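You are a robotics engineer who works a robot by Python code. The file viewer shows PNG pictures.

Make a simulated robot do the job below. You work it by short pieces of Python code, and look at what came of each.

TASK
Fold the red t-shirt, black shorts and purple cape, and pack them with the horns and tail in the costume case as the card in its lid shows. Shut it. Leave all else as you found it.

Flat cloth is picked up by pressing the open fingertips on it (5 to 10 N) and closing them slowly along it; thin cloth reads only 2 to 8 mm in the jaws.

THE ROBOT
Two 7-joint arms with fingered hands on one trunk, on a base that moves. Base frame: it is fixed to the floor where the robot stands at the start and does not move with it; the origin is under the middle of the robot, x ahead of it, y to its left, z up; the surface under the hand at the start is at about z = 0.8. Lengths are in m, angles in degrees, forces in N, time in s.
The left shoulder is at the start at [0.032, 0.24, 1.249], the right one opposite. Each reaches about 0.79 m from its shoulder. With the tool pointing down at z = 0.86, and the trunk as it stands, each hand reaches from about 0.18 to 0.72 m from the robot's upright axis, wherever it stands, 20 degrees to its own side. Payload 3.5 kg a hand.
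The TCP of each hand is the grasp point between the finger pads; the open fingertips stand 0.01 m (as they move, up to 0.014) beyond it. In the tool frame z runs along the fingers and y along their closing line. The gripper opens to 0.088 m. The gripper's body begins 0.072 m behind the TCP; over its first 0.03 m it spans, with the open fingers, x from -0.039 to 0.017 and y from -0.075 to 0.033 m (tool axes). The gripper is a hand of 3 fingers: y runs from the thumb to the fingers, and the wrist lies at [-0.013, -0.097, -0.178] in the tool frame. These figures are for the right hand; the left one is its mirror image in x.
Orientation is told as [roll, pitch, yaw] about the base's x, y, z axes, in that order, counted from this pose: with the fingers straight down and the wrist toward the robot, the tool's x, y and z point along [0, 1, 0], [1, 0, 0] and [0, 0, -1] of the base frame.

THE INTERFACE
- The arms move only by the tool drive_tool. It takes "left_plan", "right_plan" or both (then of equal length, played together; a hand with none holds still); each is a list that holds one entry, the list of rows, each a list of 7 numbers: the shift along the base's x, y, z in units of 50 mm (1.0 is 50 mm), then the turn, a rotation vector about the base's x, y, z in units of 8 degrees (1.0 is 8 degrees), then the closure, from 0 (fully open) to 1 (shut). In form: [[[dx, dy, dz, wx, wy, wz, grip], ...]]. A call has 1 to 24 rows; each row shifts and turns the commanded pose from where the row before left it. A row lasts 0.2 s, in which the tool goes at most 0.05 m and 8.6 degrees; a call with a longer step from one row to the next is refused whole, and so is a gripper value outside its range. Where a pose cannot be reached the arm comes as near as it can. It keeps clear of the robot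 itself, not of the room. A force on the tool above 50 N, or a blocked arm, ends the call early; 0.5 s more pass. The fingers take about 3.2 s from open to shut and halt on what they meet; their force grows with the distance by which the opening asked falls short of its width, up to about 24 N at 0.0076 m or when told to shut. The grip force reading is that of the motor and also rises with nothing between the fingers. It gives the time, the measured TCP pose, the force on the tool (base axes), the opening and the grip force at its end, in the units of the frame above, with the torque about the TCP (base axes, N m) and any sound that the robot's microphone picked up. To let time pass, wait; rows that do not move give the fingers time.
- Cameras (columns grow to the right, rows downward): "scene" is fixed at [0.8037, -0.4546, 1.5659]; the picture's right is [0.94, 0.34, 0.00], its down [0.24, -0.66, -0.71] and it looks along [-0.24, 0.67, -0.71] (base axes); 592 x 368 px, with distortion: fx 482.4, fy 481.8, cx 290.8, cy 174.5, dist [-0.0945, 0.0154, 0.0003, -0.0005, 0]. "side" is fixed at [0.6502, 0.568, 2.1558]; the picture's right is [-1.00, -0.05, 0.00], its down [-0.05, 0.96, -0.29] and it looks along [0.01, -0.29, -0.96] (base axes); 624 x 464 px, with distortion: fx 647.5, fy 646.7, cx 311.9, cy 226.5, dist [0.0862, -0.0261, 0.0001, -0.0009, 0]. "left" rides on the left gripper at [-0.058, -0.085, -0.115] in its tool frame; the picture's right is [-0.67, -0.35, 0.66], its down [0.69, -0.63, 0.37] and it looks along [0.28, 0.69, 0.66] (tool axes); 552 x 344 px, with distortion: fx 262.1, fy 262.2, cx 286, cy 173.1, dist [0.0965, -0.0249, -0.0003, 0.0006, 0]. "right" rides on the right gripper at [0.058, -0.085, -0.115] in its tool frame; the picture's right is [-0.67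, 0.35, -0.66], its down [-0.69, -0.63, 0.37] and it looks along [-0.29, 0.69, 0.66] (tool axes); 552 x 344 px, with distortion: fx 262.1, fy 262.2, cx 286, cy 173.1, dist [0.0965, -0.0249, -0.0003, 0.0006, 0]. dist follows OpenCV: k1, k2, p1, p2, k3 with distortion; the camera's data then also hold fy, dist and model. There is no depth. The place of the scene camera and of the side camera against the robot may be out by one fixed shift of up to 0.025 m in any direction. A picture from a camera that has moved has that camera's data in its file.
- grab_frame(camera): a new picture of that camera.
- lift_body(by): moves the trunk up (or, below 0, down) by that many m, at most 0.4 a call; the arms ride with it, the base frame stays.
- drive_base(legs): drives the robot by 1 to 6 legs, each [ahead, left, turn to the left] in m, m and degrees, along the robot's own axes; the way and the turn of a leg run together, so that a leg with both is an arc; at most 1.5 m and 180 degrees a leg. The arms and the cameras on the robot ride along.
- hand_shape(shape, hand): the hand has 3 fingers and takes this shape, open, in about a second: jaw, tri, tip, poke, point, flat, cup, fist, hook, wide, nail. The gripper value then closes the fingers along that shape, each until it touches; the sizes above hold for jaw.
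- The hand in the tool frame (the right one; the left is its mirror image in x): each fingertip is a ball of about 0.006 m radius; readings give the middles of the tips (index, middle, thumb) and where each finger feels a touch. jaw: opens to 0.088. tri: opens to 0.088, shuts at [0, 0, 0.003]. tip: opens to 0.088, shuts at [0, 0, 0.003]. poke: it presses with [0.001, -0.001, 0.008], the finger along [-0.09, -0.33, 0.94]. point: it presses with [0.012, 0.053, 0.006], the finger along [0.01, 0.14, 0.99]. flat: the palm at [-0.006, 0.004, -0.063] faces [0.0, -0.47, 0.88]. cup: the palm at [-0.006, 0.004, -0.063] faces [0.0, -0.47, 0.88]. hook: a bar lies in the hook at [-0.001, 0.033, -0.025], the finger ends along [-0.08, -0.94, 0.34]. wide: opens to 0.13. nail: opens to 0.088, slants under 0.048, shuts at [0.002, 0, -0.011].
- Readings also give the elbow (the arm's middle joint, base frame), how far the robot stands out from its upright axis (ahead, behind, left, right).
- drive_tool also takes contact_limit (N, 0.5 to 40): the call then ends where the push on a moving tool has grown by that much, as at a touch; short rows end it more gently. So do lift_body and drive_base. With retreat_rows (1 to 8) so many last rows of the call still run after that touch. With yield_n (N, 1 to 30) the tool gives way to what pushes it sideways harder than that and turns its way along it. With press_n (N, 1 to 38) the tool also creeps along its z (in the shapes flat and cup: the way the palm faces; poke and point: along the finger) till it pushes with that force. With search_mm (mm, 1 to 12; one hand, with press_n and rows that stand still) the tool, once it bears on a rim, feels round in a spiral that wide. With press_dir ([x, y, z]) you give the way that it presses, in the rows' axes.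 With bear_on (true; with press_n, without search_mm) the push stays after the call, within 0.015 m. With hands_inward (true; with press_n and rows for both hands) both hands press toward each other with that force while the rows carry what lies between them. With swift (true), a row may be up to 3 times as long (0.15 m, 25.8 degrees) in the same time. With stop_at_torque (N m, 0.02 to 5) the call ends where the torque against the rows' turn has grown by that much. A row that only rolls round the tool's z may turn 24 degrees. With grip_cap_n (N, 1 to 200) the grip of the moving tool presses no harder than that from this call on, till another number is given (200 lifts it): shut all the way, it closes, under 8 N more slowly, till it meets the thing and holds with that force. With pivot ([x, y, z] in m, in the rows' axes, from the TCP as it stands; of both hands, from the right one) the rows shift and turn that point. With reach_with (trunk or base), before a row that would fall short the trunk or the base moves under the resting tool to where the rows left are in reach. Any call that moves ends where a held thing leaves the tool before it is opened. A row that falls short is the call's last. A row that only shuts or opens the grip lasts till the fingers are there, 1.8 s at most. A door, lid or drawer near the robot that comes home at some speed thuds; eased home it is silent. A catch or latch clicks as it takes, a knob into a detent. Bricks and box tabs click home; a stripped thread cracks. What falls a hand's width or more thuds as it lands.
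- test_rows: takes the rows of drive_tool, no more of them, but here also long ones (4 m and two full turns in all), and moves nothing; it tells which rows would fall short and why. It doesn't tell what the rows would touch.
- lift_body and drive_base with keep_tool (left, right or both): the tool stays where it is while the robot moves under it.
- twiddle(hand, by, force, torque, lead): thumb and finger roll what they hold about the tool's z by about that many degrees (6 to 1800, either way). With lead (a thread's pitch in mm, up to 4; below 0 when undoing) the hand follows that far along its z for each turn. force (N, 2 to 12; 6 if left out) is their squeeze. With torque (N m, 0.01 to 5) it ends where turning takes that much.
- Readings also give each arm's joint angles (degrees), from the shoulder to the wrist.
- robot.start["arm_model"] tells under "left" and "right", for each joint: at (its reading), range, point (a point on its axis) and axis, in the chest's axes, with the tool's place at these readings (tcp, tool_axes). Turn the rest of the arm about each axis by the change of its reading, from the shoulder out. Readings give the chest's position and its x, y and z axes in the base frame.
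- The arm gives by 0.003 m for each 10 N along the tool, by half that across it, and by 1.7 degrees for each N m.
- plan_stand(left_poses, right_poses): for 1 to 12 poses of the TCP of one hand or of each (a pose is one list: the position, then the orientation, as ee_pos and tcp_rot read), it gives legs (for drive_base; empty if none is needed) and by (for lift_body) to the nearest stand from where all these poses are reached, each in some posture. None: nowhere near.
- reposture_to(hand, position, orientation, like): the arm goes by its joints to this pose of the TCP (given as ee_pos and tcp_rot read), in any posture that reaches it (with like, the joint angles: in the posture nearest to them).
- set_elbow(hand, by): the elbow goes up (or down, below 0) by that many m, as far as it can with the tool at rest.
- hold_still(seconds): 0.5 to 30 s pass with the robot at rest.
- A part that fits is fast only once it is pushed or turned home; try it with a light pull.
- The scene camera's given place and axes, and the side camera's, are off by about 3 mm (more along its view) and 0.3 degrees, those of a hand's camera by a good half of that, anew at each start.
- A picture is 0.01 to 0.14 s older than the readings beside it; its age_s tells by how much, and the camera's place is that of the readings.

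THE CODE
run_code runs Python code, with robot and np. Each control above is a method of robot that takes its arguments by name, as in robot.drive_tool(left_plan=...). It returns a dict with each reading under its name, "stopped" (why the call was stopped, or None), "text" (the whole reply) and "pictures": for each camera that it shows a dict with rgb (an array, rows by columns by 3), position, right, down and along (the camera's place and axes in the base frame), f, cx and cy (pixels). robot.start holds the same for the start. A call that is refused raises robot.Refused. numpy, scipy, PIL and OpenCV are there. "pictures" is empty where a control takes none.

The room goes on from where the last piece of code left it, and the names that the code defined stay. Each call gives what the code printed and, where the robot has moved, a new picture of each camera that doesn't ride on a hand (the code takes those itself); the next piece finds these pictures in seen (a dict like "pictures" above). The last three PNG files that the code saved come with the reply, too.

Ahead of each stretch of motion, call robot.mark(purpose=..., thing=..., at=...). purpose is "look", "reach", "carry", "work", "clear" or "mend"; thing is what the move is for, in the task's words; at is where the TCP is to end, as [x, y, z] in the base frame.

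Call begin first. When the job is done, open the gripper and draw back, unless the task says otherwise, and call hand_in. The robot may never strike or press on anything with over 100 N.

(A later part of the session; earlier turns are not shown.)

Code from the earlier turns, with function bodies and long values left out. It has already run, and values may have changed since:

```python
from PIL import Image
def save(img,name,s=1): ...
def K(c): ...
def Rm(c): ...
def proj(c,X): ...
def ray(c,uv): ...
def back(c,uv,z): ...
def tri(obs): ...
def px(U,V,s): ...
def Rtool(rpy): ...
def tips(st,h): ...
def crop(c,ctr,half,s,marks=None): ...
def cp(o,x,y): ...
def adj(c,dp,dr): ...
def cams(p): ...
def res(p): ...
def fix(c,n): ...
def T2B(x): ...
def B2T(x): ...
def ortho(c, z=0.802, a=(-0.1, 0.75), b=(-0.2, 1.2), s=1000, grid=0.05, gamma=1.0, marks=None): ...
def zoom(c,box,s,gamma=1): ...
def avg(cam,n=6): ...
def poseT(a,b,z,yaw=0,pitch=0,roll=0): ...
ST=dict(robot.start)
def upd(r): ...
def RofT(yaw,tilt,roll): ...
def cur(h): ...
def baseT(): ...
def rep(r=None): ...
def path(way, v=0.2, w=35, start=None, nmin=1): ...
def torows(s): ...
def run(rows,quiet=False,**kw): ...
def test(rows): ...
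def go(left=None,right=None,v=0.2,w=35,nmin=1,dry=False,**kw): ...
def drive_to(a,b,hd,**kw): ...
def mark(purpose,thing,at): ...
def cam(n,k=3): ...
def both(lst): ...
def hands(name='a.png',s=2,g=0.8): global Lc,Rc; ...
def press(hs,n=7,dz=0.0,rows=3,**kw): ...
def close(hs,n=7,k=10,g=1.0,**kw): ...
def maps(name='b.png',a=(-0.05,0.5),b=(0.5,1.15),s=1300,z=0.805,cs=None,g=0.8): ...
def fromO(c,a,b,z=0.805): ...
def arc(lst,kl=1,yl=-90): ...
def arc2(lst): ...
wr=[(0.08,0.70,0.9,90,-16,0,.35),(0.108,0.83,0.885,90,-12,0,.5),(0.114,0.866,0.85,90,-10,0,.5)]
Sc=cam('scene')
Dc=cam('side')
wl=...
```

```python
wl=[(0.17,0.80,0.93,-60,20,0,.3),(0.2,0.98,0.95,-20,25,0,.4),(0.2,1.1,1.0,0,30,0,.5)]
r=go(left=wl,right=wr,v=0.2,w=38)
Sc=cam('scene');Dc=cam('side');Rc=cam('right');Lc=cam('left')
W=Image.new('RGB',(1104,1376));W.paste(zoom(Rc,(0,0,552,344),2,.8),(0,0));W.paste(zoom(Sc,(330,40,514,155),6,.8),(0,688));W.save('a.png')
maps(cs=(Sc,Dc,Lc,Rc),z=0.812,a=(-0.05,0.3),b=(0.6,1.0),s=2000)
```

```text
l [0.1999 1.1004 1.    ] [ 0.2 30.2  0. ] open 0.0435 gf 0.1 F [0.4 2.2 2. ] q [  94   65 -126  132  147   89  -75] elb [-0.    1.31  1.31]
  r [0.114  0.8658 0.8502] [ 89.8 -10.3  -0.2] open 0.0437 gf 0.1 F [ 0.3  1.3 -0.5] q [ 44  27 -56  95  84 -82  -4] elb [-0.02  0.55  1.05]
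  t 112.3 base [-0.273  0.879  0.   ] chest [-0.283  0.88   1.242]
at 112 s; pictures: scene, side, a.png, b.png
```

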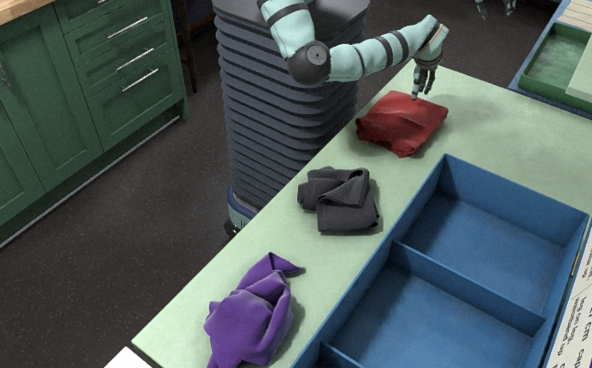

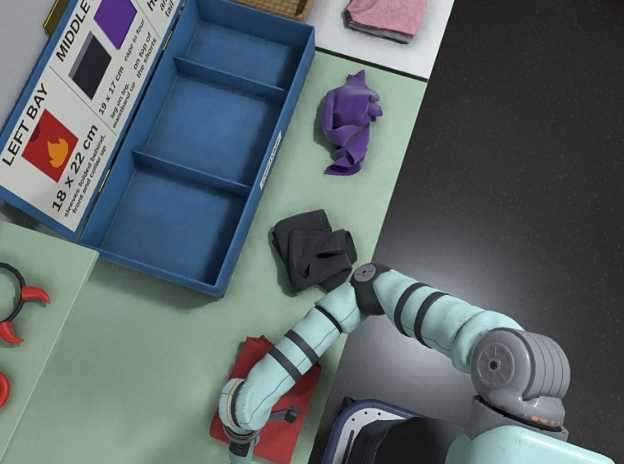

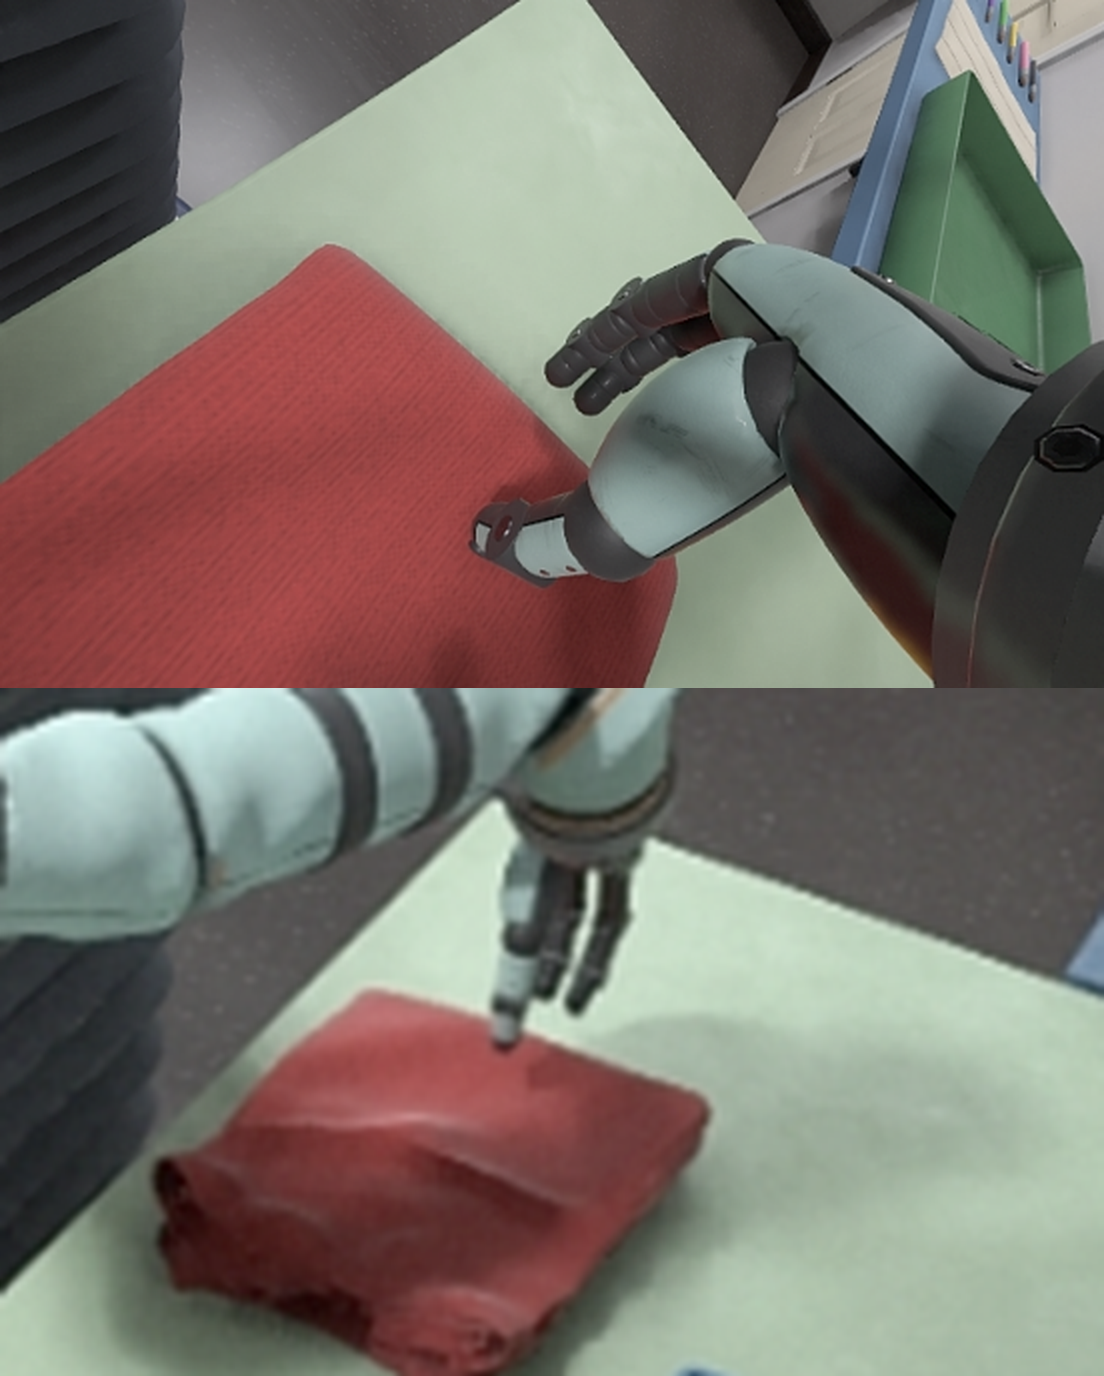

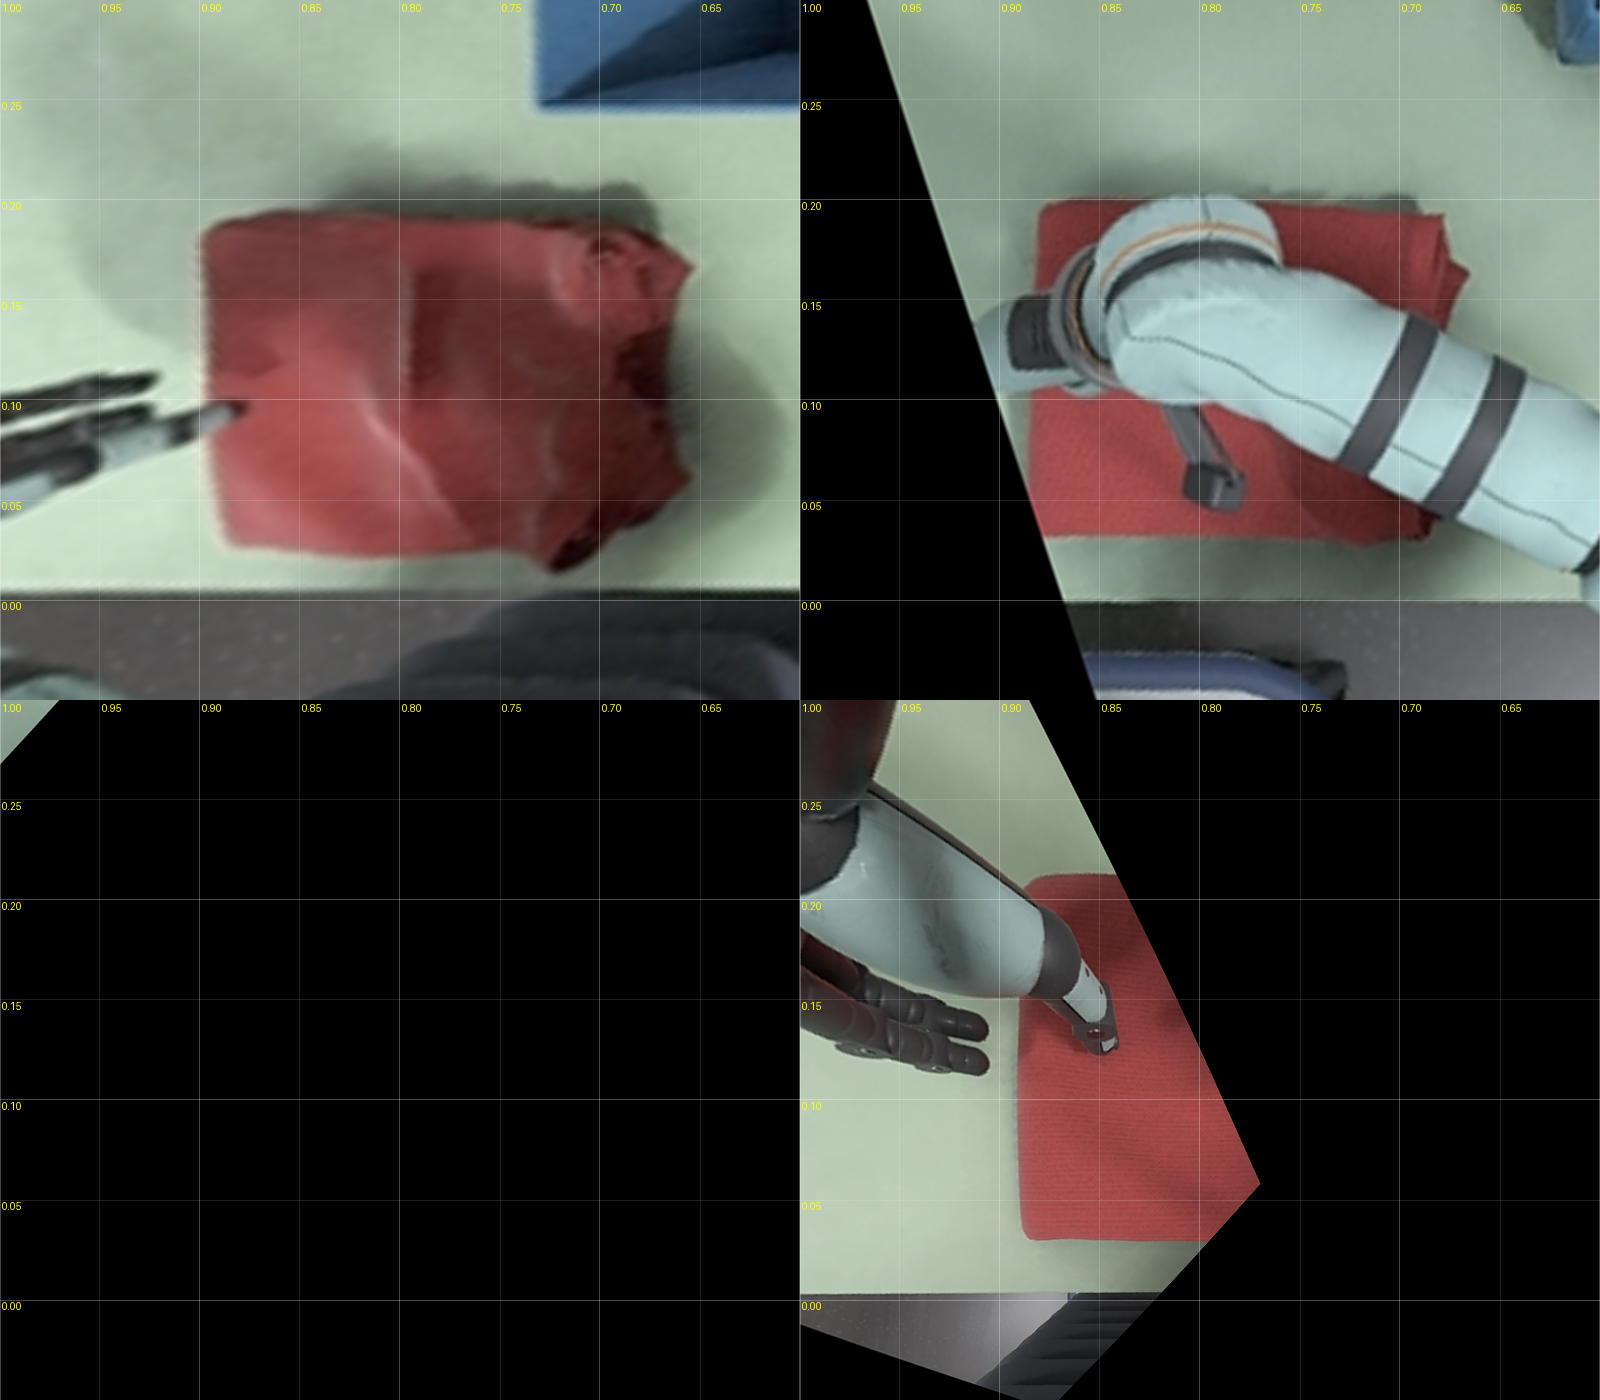

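```python
r=go(right=[(0.115,0.868,0.828,90,-10,0,.5)],v=0.06,quiet=True)
r=press(['right'],7,0.006,press_dir=[0,0,-1])
print(ST['right_fingertips'])
r=close(['right'],7,9,press_dir=[0,0,-1])
def views(h='right',box=(330,40,514,155),name='a.png',g=0.8):
    global Sc,Dc,Rc,Lc
    Sc=cam('scene');Dc=cam('side');Rc=cam('right');Lc=cam('left')
    c=Rc if h=='right' else Lc
    z=zoom(Sc,box,1104/(box[2]-box[0]),g)
    W=Image.new('RGB',(1104,688+z.height));W.paste(zoom(c,(0,0,552,344),2,g),(0,0));W.paste(z,(0,688));W.save(name)
views()
```

```text
l [0.1994 1.0998 1.0004] [ 0.1 30.2 -0. ] open 0.0435 gf 0.1 F [-0.1  2.1  1.3] q [  94   65 -126  132  147   89  -76] elb [-0.    1.31  1.31]
  r [0.1149 0.869  0.8147] [ 89.9 -10.    0.1] open 0.0437 gf 0.0 F [1.4 1.1 1. ] q [ 42  24 -57  89  81 -78 -10] elb [-0.03  0.56  1.03]
  t 114.5 base [-0.273  0.879  0.   ] chest [-0.283  0.88   1.242]
[[0.005, 0.0272, 0.0027], [-0.0089, 0.0283, 0.0027], [0.0005, -0.0286, 0.0014]]
  l [0.1987 1.0997 1.0007] [ 0.1 30.2 -0. ] open 0.0435 gf 0.0 F [0.1 2.4 1.4] q [  94   65 -126  132  147   89  -75] elb [-0.    1.31  1.31]
  r [0.1144 0.8684 0.8136] [ 89.9 -10.    0.1] open 0.0108 gf 24.0 F [-0.5  0.9  7.9] q [ 42  24 -57  89  81 -77 -10] elb [-0.03  0.56  1.03]
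  t 118.5 base [-0.273  0.879  0.   ] chest [-0.284  0.88   1.242]
at 120 s; pictures: scene, side, a.png
```

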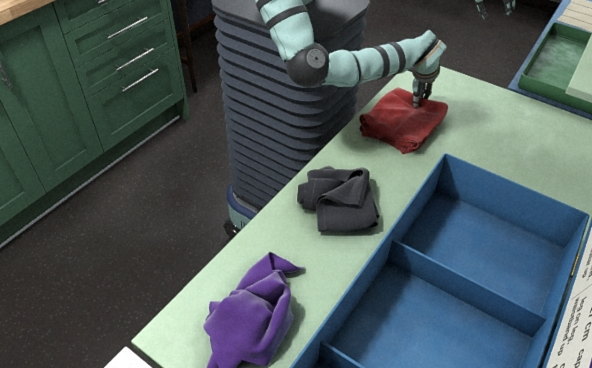

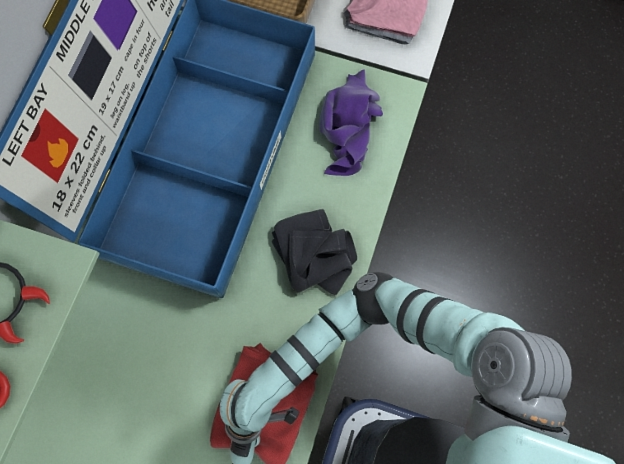

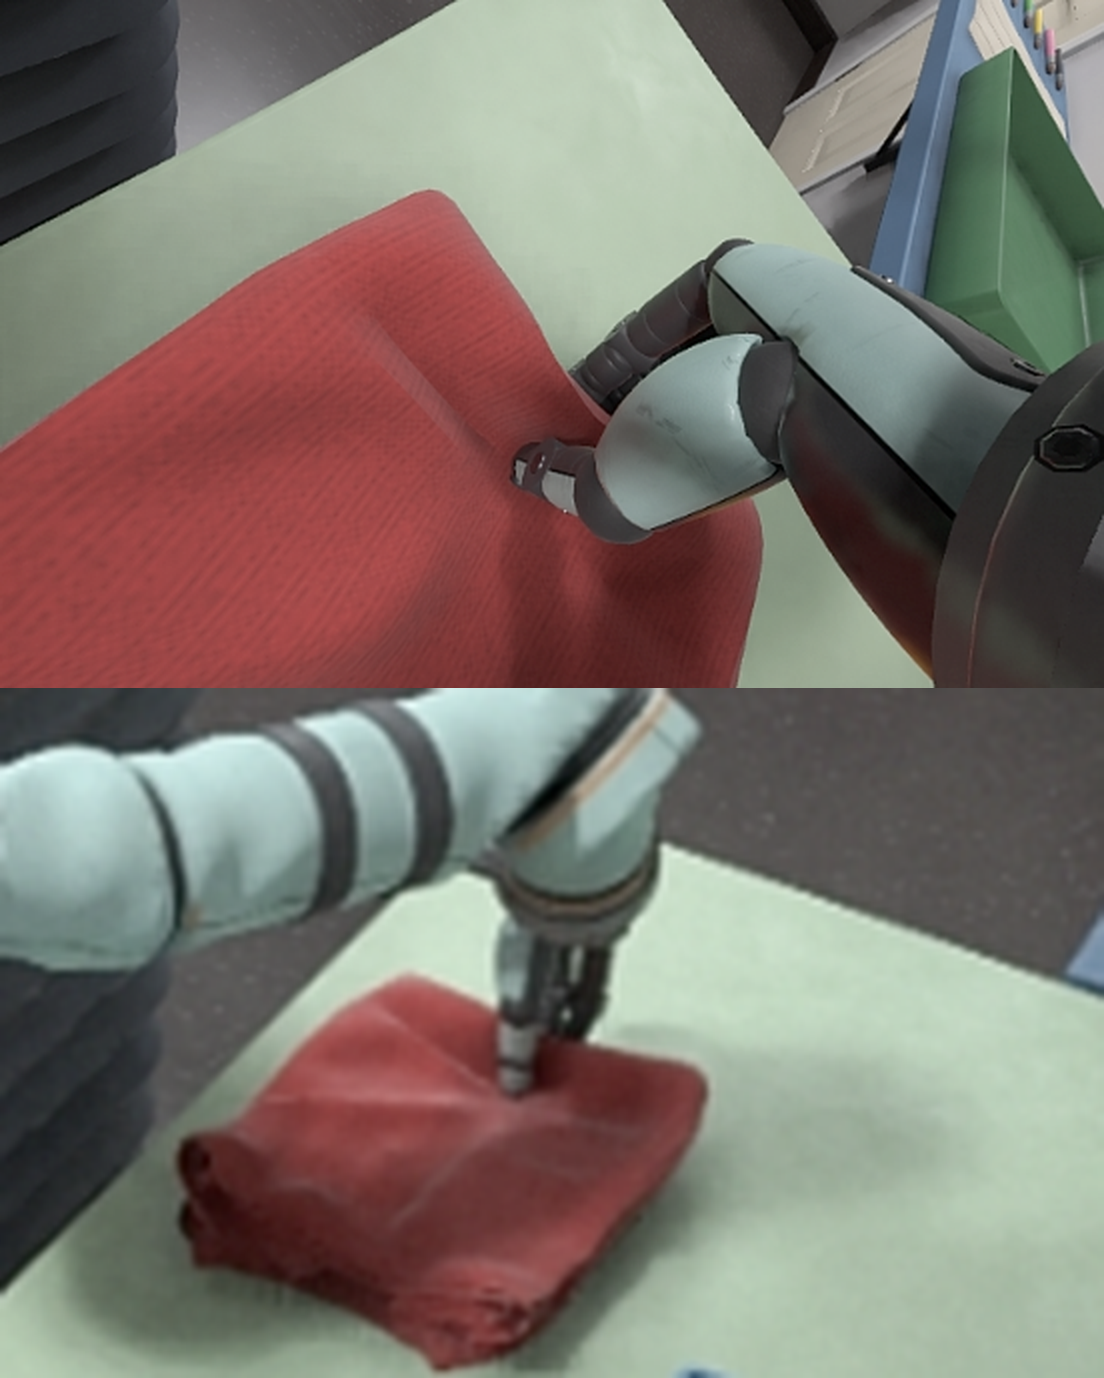

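```python
mark('carry','red t-shirt',[0.345,0.505,0.86])
r=go(right=[(0.115,0.858,0.85,90,-12,0,1),(0.115,0.81,0.94,90,-12,0,1),(0.12,0.755,1.04,85,-4,0,1),(0.13,0.73,1.08,75,0,0,1)],v=0.12)
views(box=(300,0,530,180))
```

```text
l [0.1996 1.0993 1.0001] [ 0.1 30.1  0. ] open 0.0435 gf 0.1 F [0.  0.7 0.9] q [  94   65 -126  132  147   89  -75] elb [-0.    1.31  1.31]
  r [0.1303 0.7292 1.077 ] [75.3 -0.  -0.3] open 0.0073 gf 24.0 F [ 0.4  1.2 -1.5] q [ 49  62 -34 120 116 -85   9] elb [-0.05  0.41  1.18]
  t 124.0 base [-0.273  0.879  0.   ] chest [-0.283  0.879  1.243]
at 126 s; pictures: scene, side, a.png
```

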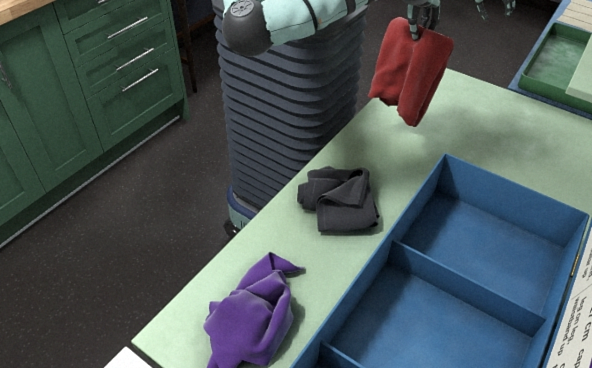

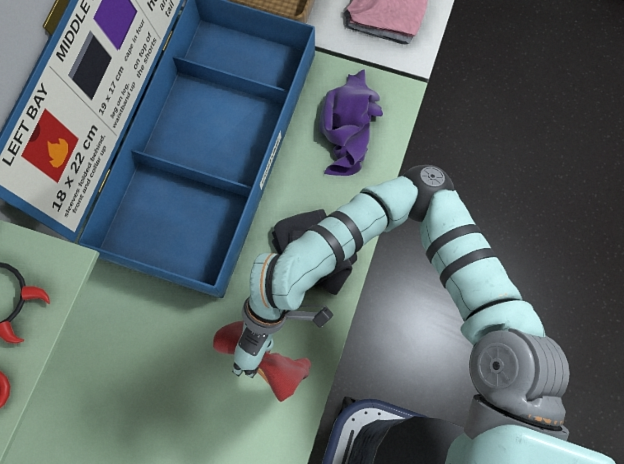

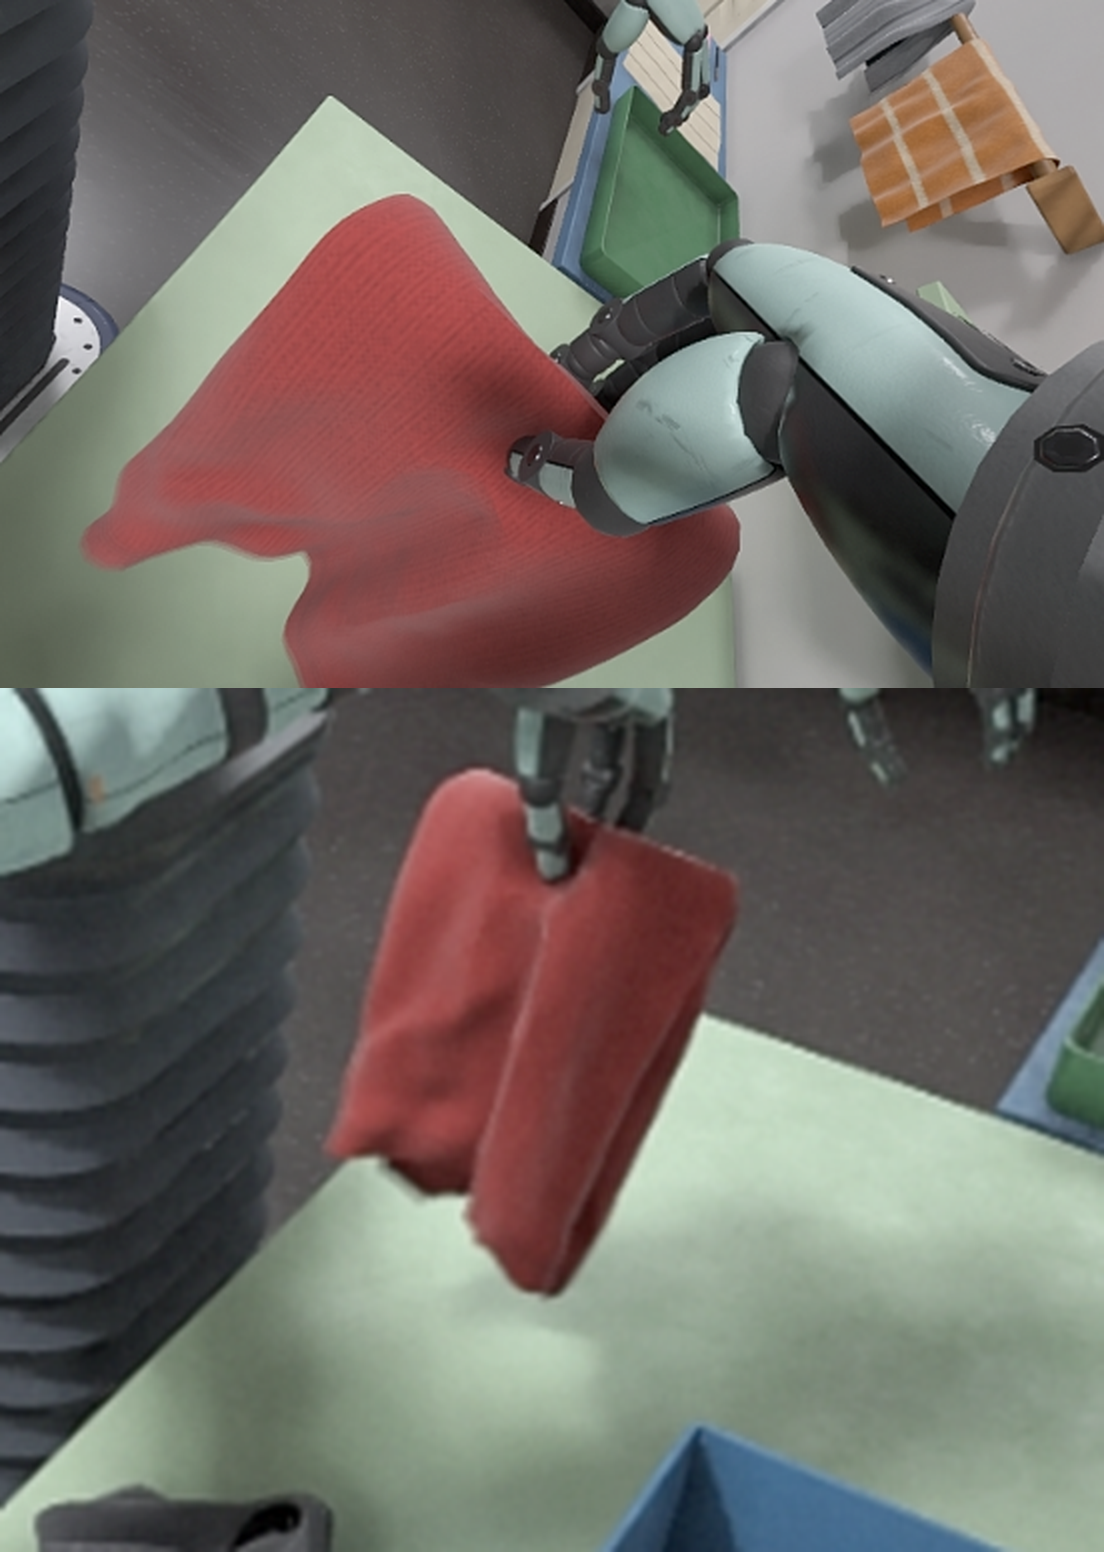

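```python
way=[(0.19,0.69,1.13,40,12,0,1),(0.27,0.645,1.16,0,22,0,1)]
if go(right=way,dry=True):
    r=go(right=way,v=0.15,w=32)
    r=drive_to(-0.272,0.745,0)
views(box=(300,0,592,260))
```

```text
TEST n=13 k=1 ['every row is in reach']
  l [0.1997 1.0992 1.0002] [ 0.1 30.2 -0. ] open 0.0435 gf 0.1 F [ 0.4 -0.7  1. ] q [  94   65 -126  132  147   89  -76] elb [-0.    1.31  1.31]
  r [0.2702 0.6447 1.16  ] [-0.1 22.   0.2] open 0.0054 gf 23.8 F [-1.2  1.2 -0.7] q [ 53  64 -32 120  65 -93  86] elb [-0.04  0.41  1.19]
  t 131.9 base [-0.273  0.879  0.   ] chest [-0.282  0.879  1.242]
  l [0.2012 0.9638 1.0008] [ 0.  30.2  0.2] open 0.0435 gf 0.0 F [0.3 1.9 1.5] q [  94   65 -126  132  147   89  -76] elb [-0.    1.18  1.31]
  r [0.272  0.5095 1.1592] [-0.2 22.4  0.4] open 0.0054 gf 23.8 F [-0.3  1.3 -0.2] q [ 53  64 -32 121  64 -93  86] elb [-0.04  0.28  1.19]
  t 133.8 base [-0.269  0.747  0.2  ] chest [-0.281  0.743  1.242]
at 135 s; pictures: scene, side, a.png
```

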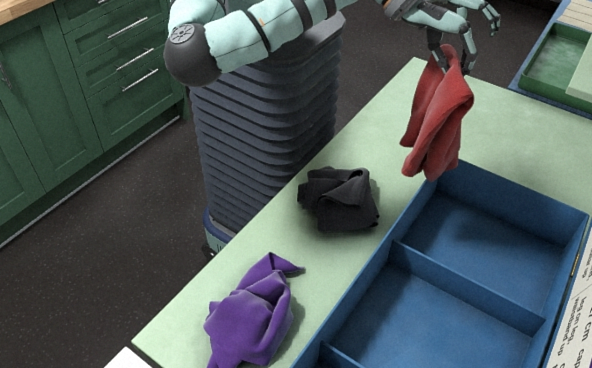

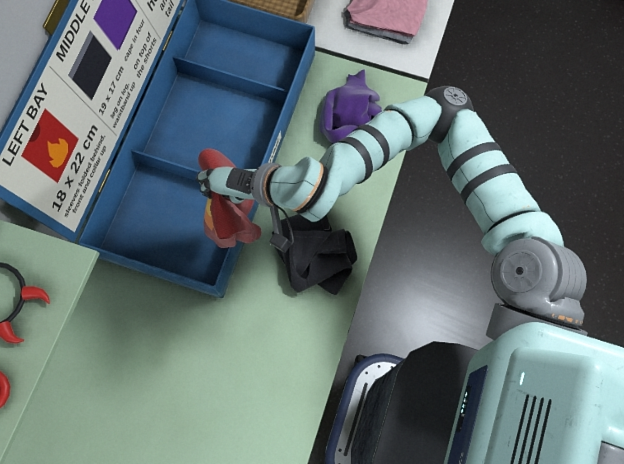

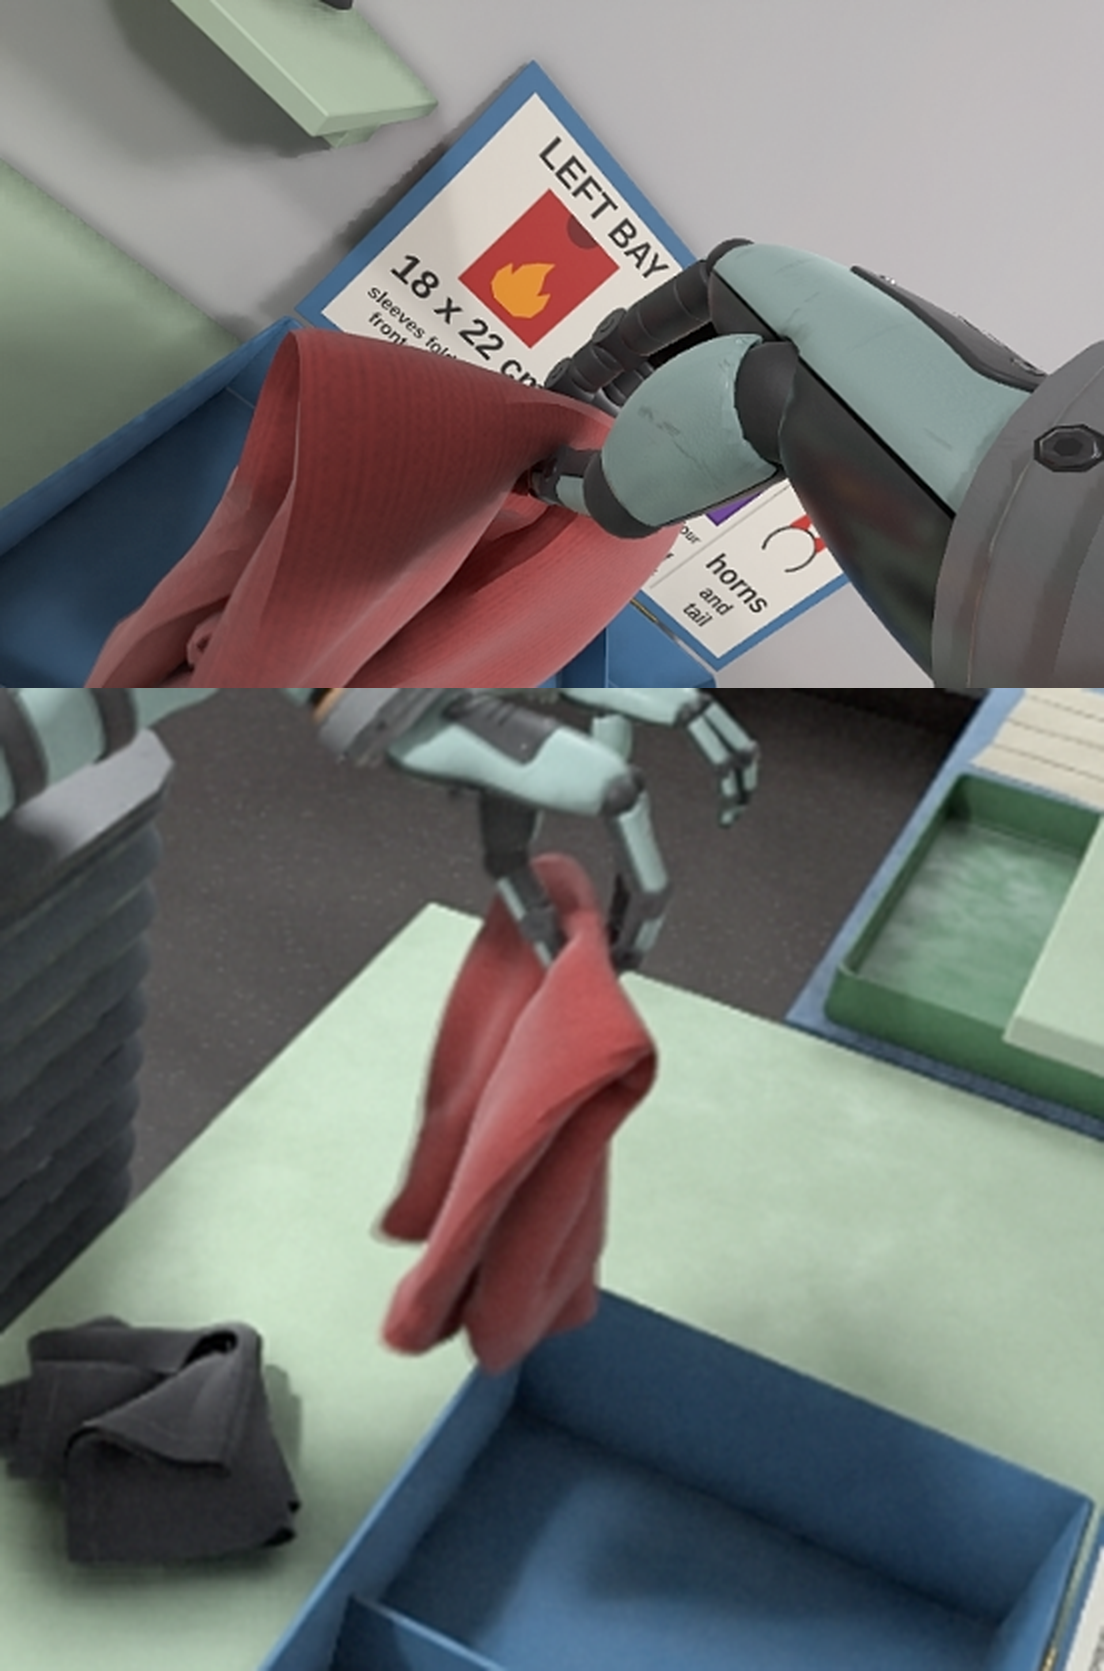

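```python
r=go(right=[(0.35,0.507,1.16,0,30,0,1),(0.44,0.505,1.145,0,38,0,1)],v=0.14,quiet=True)
r=upd(robot.lift_body(by=-0.1));rep(r)
way=[(0.53,0.505,1.035,0,42,0,1)]
lay=[(0.53,0.505,1.018,0,42,0,1),(0.49,0.505,1.0,0,42,0,1),(0.43,0.505,0.955,0,38,0,1),(0.38,0.505,0.9,0,20,0,1),(0.35,0.505,0.862,0,8,0,1)]
if go(right=way+lay,dry=True): r=go(right=way,v=0.1)
views(box=(380,40,592,300))
```

```text
l [0.2005 0.9674 0.9017] [ 0.3 30.3  0. ] open 0.0435 gf 0.1 F [-1.4  0.9 -0.5] q [ 72  76 -94 139 144  92 -97] elb [-0.02  1.23  1.14]
  r [0.4392 0.509  1.048 ] [ 0.3 38.3 -0.5] open 0.0054 gf 23.9 F [-0.7  1.1  0.2] q [ 52  34 -12  92  29 -68  48] elb [0.03 0.39 0.98]
  t 139.3 base [-0.269  0.747  0.2  ] chest [-0.251  0.747  1.141]
TEST n=11 k=1 ['every row is in reach']
  l [0.2011 0.967  0.9004] [ 0.3 30.2 -0. ] open 0.0435 gf 0.1 F [-1.9  1.1  1.3] q [ 72  76 -94 139 144  92 -97] elb [-0.02  1.23  1.13]
  r [0.5305 0.5048 1.0324] [-0.2 41.7  0.2] open 0.0054 gf 23.9 F [-1.1  0.5  0. ] q [ 64  30 -16  62  20 -42  41] elb [0.07 0.42 1.02]
  t 141.2 base [-0.269  0.747  0.2  ] chest [-0.251  0.747  1.141]
at 142 s; pictures: scene, side
```

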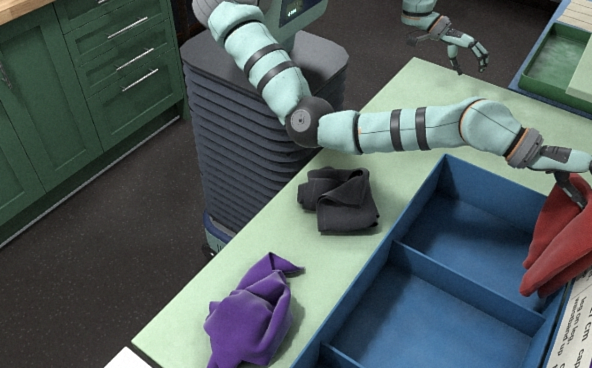

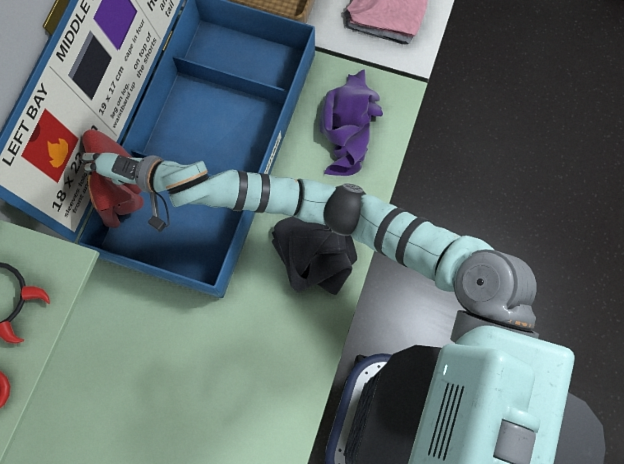

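```python
W=Image.new('RGB',(1600,900));W.paste(zoom(Sc,(470,140,592,320),5,.7),(0,0));W.paste(zoom(Dc,(50,110,230,290),5,.7),(650,0));W.save('a.png')
zoom(Rc,(0,0,552,344),2,.7).save('b.png')
```

```text
at 142 s; pictures: a.png, b.png
```

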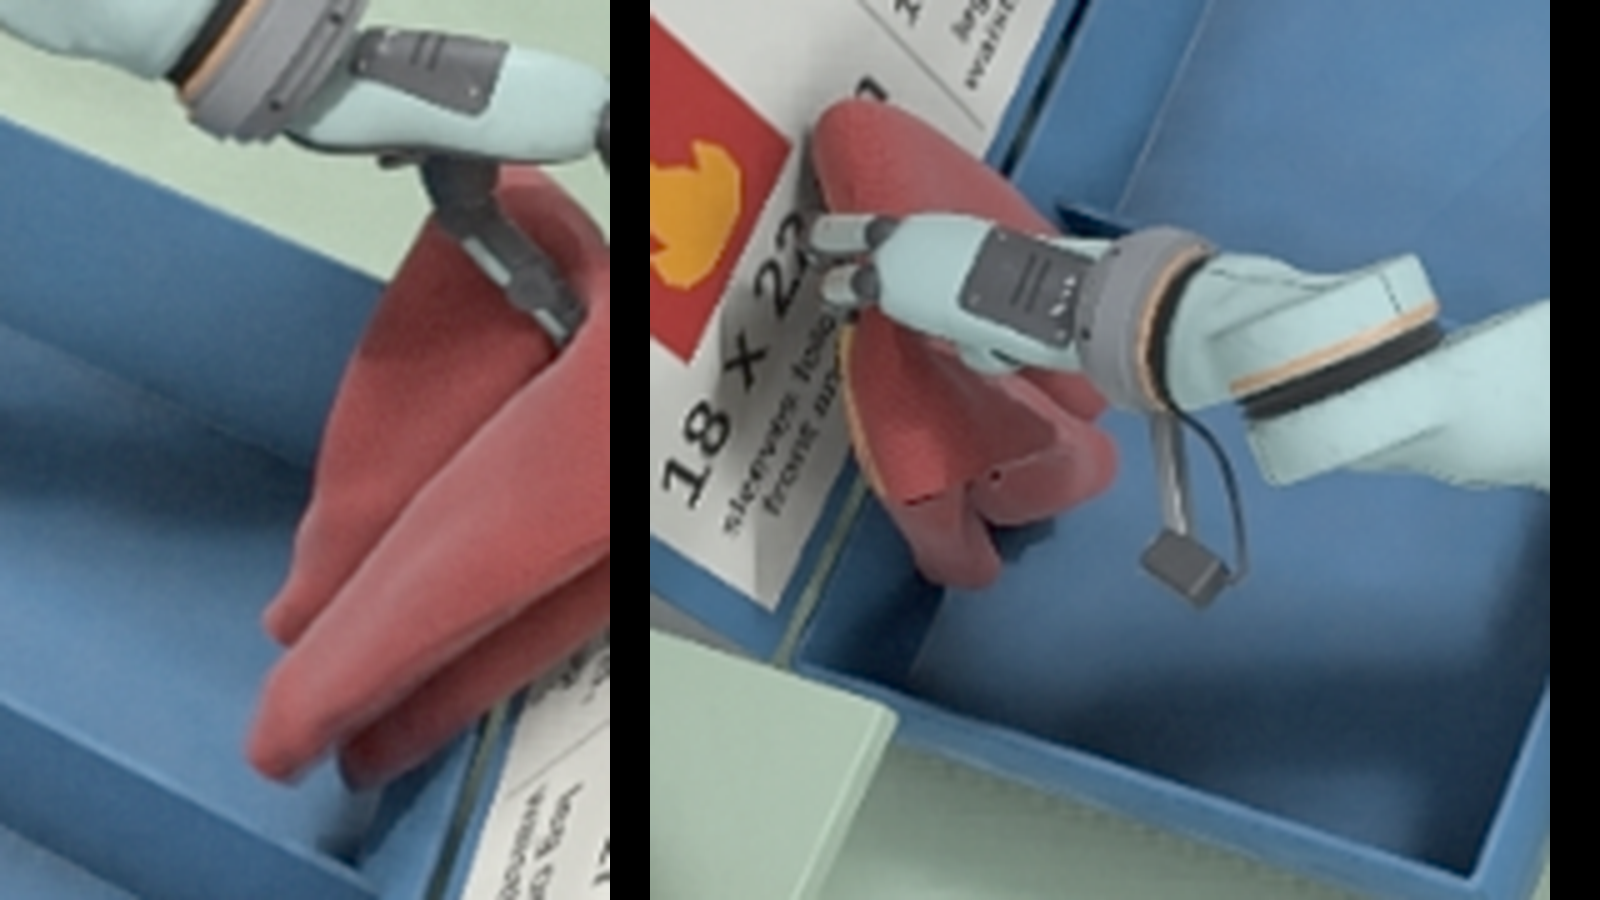

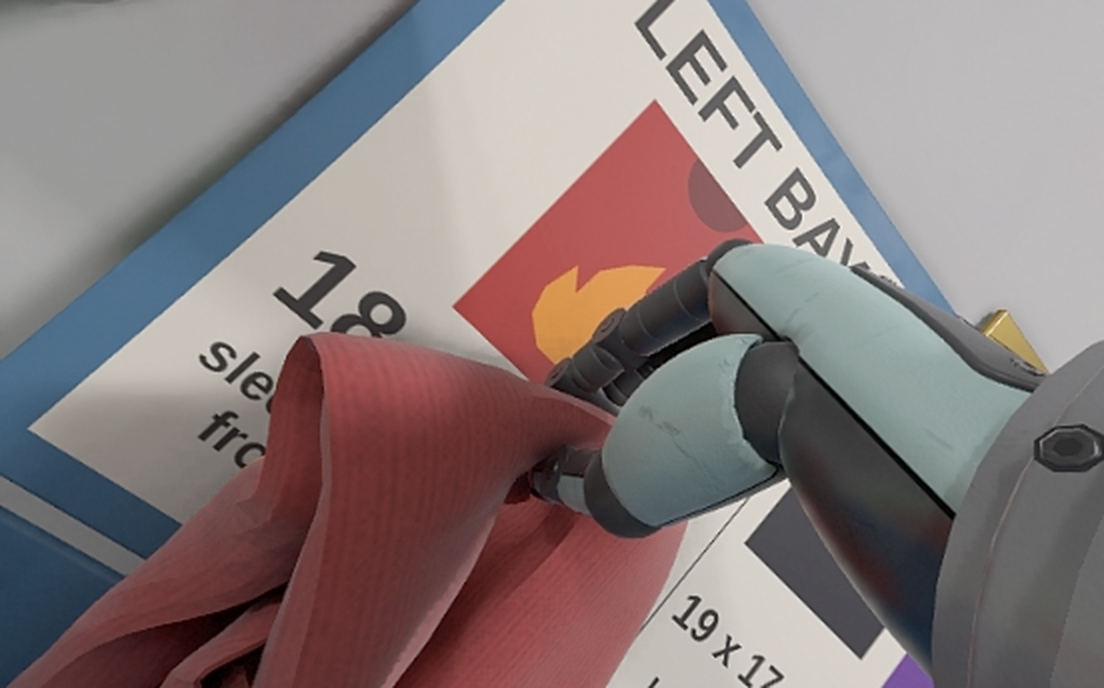

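```python
for s,d in (((524,295),(140,192)),((524,265),(143,203))):
    X,e=tri([(Sc,s),(Dc,d)]);print(B2T(X),e)
lay=[(0.527,0.505,1.012,0,42,0,1),(0.485,0.505,0.996,0,42,0,1),(0.425,0.505,0.952,0,38,0,1)]
r=go(right=lay,v=0.07)
def box2(name='a.png',g=.7):
    global Sc,Dc,Rc
    Sc=cam('scene');Dc=cam('side');Rc=cam('right')
    W=Image.new('RGB',(1800,900));W.paste(zoom(Sc,(380,140,592,340),4.3,g),(0,0));W.paste(zoom(Dc,(70,110,270,310),4.4,g),(920,0));W.save(name)
    zoom(Rc,(0,0,552,344),2,g).save('b.png')
box2()
```

```text
[0.5164 0.4589 0.8141] [array([1.5, 0.2]), array([1.2, 0.2])]
[0.4904 0.4894 0.8506] [array([-0.4, -0. ]), array([-0.3, -0.1])]
  l [0.2012 0.967  0.9002] [ 0.3 30.2 -0. ] open 0.0435 gf 0.0 F [-1.4  1.5  1.2] q [ 72  76 -94 139 144  92 -97] elb [-0.02  1.23  1.13]
  r [0.4254 0.5052 0.9525] [-0.3 38.1  0.3] open 0.0054 gf 23.9 F [-0.8  1.3  0.3] q [ 42  30 -13  92  18 -56  48] elb [-0.01  0.39  0.93]
  t 144.8 base [-0.269  0.747  0.2  ] chest [-0.251  0.747  1.14 ]
at 145 s; pictures: scene, side, a.png, b.png
```

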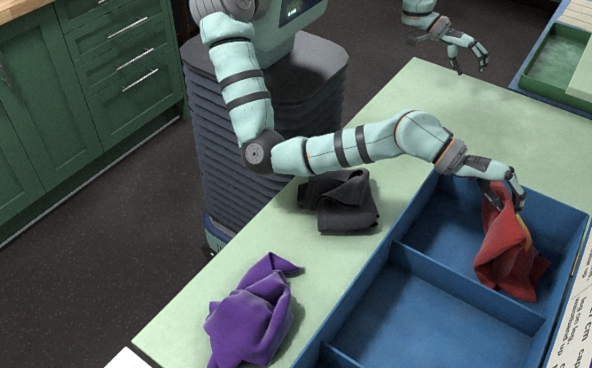

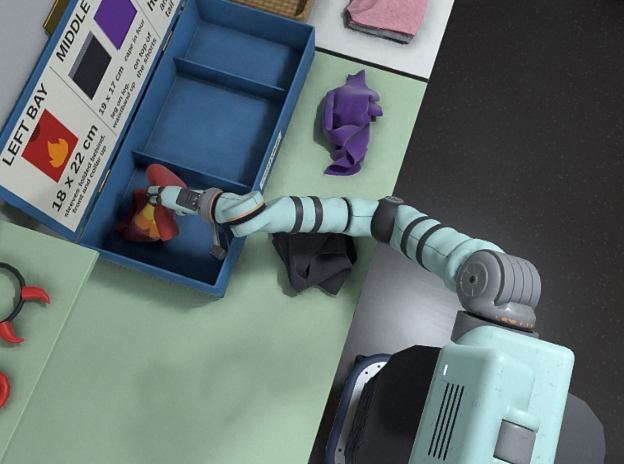

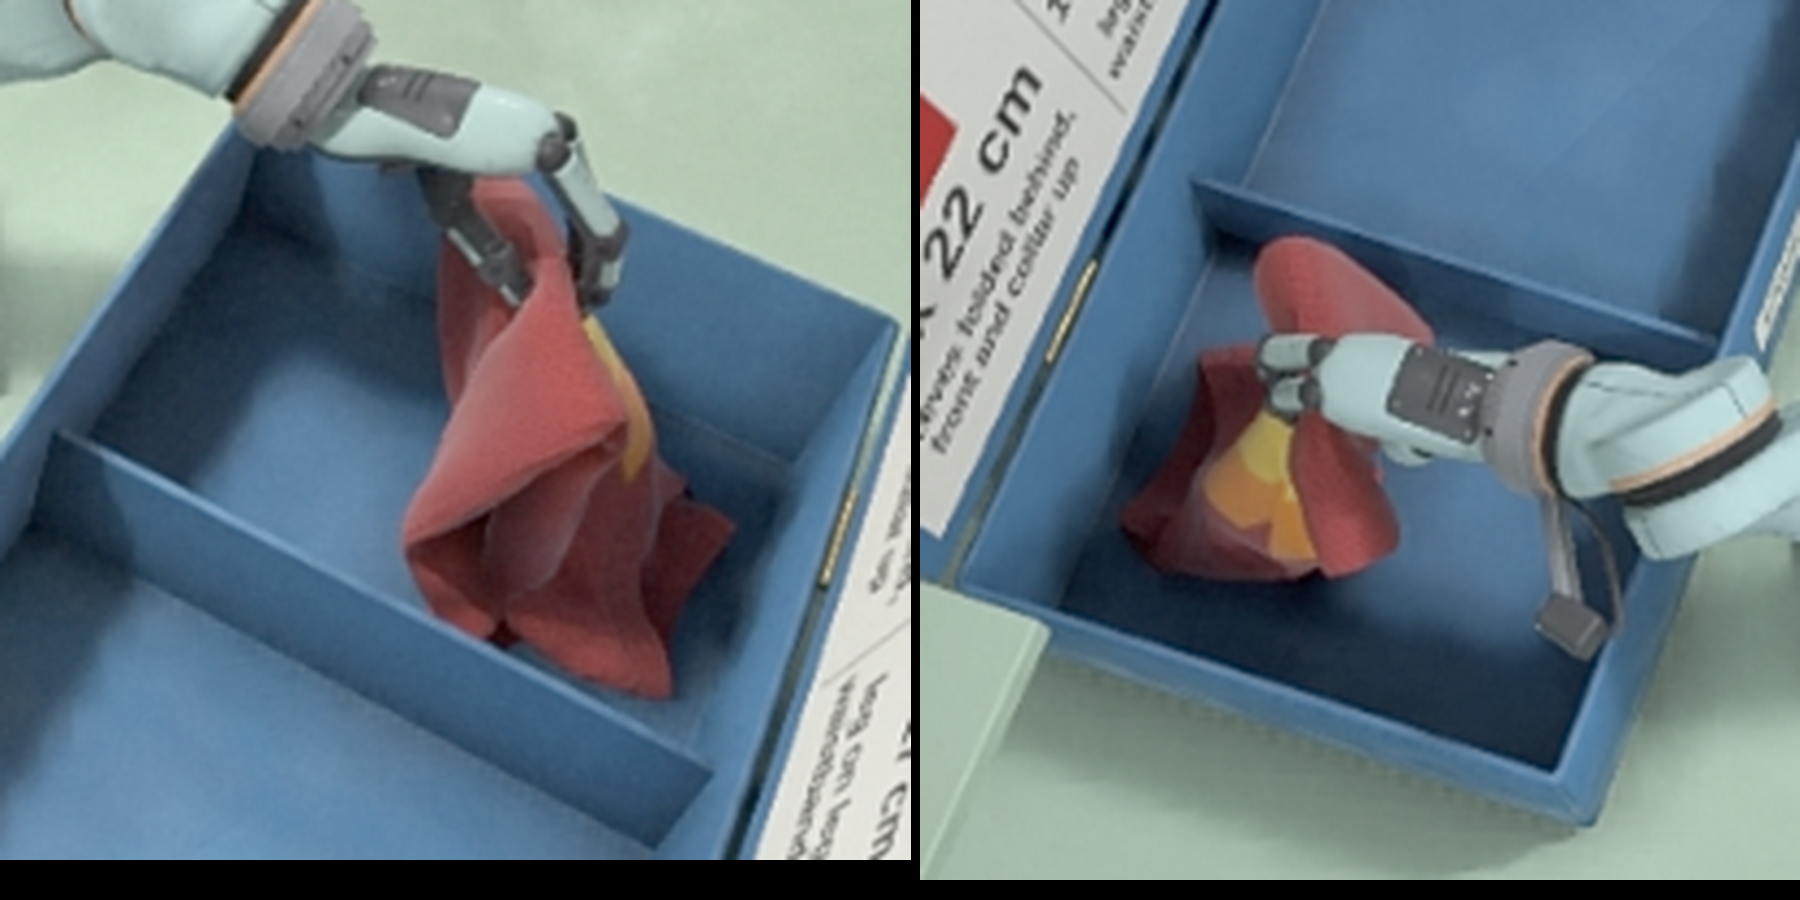

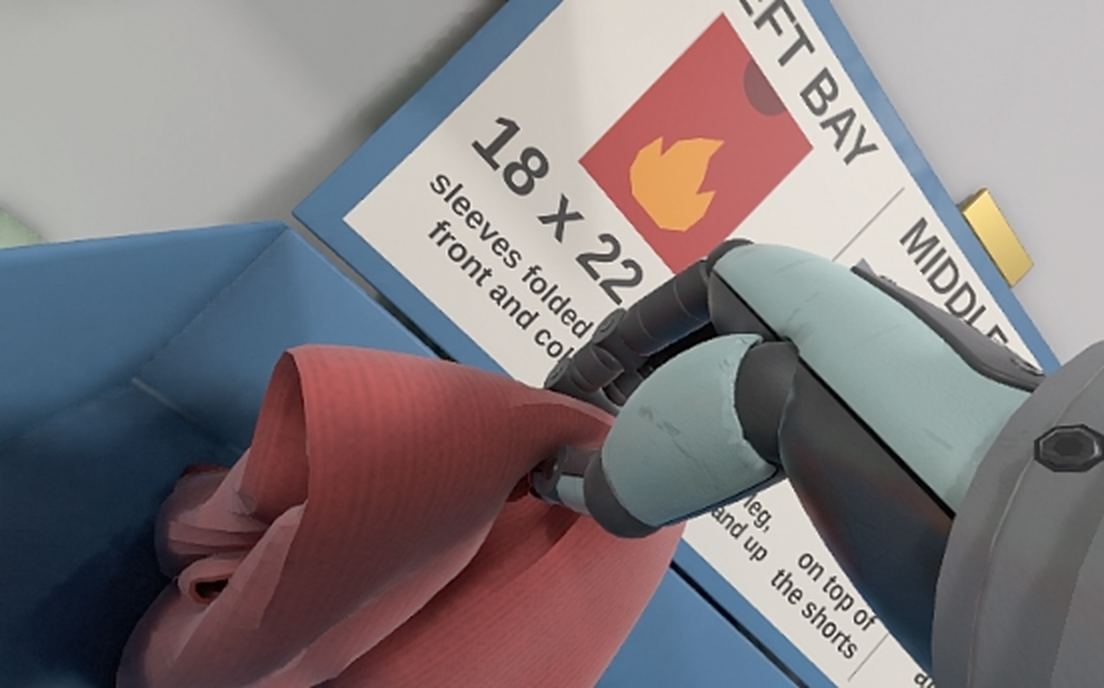

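```python
r=go(right=[(0.37,0.505,0.912,0,22,0,1),(0.335,0.505,0.868,0,5,0,1)],v=0.07,w=25)
box2()
```

```text
l [0.2011 0.9669 0.9001] [ 0.3 30.2 -0. ] open 0.0435 gf 0.1 F [-1.5  1.6  1.3] q [ 72  76 -94 139 144  92 -97] elb [-0.02  1.23  1.13]
  r [0.3347 0.5049 0.8677] [ 0.1  5.  -0.2] open 0.0046 gf 23.8 F [-0.5  0.3 -0.3] q [ 39  30 -11  97  49 -95  53] elb [-0.02  0.39  0.93]
  t 147.3 base [-0.269  0.747  0.2  ] chest [-0.251  0.747  1.14 ]
at 149 s; pictures: scene, side, a.png, b.png
```

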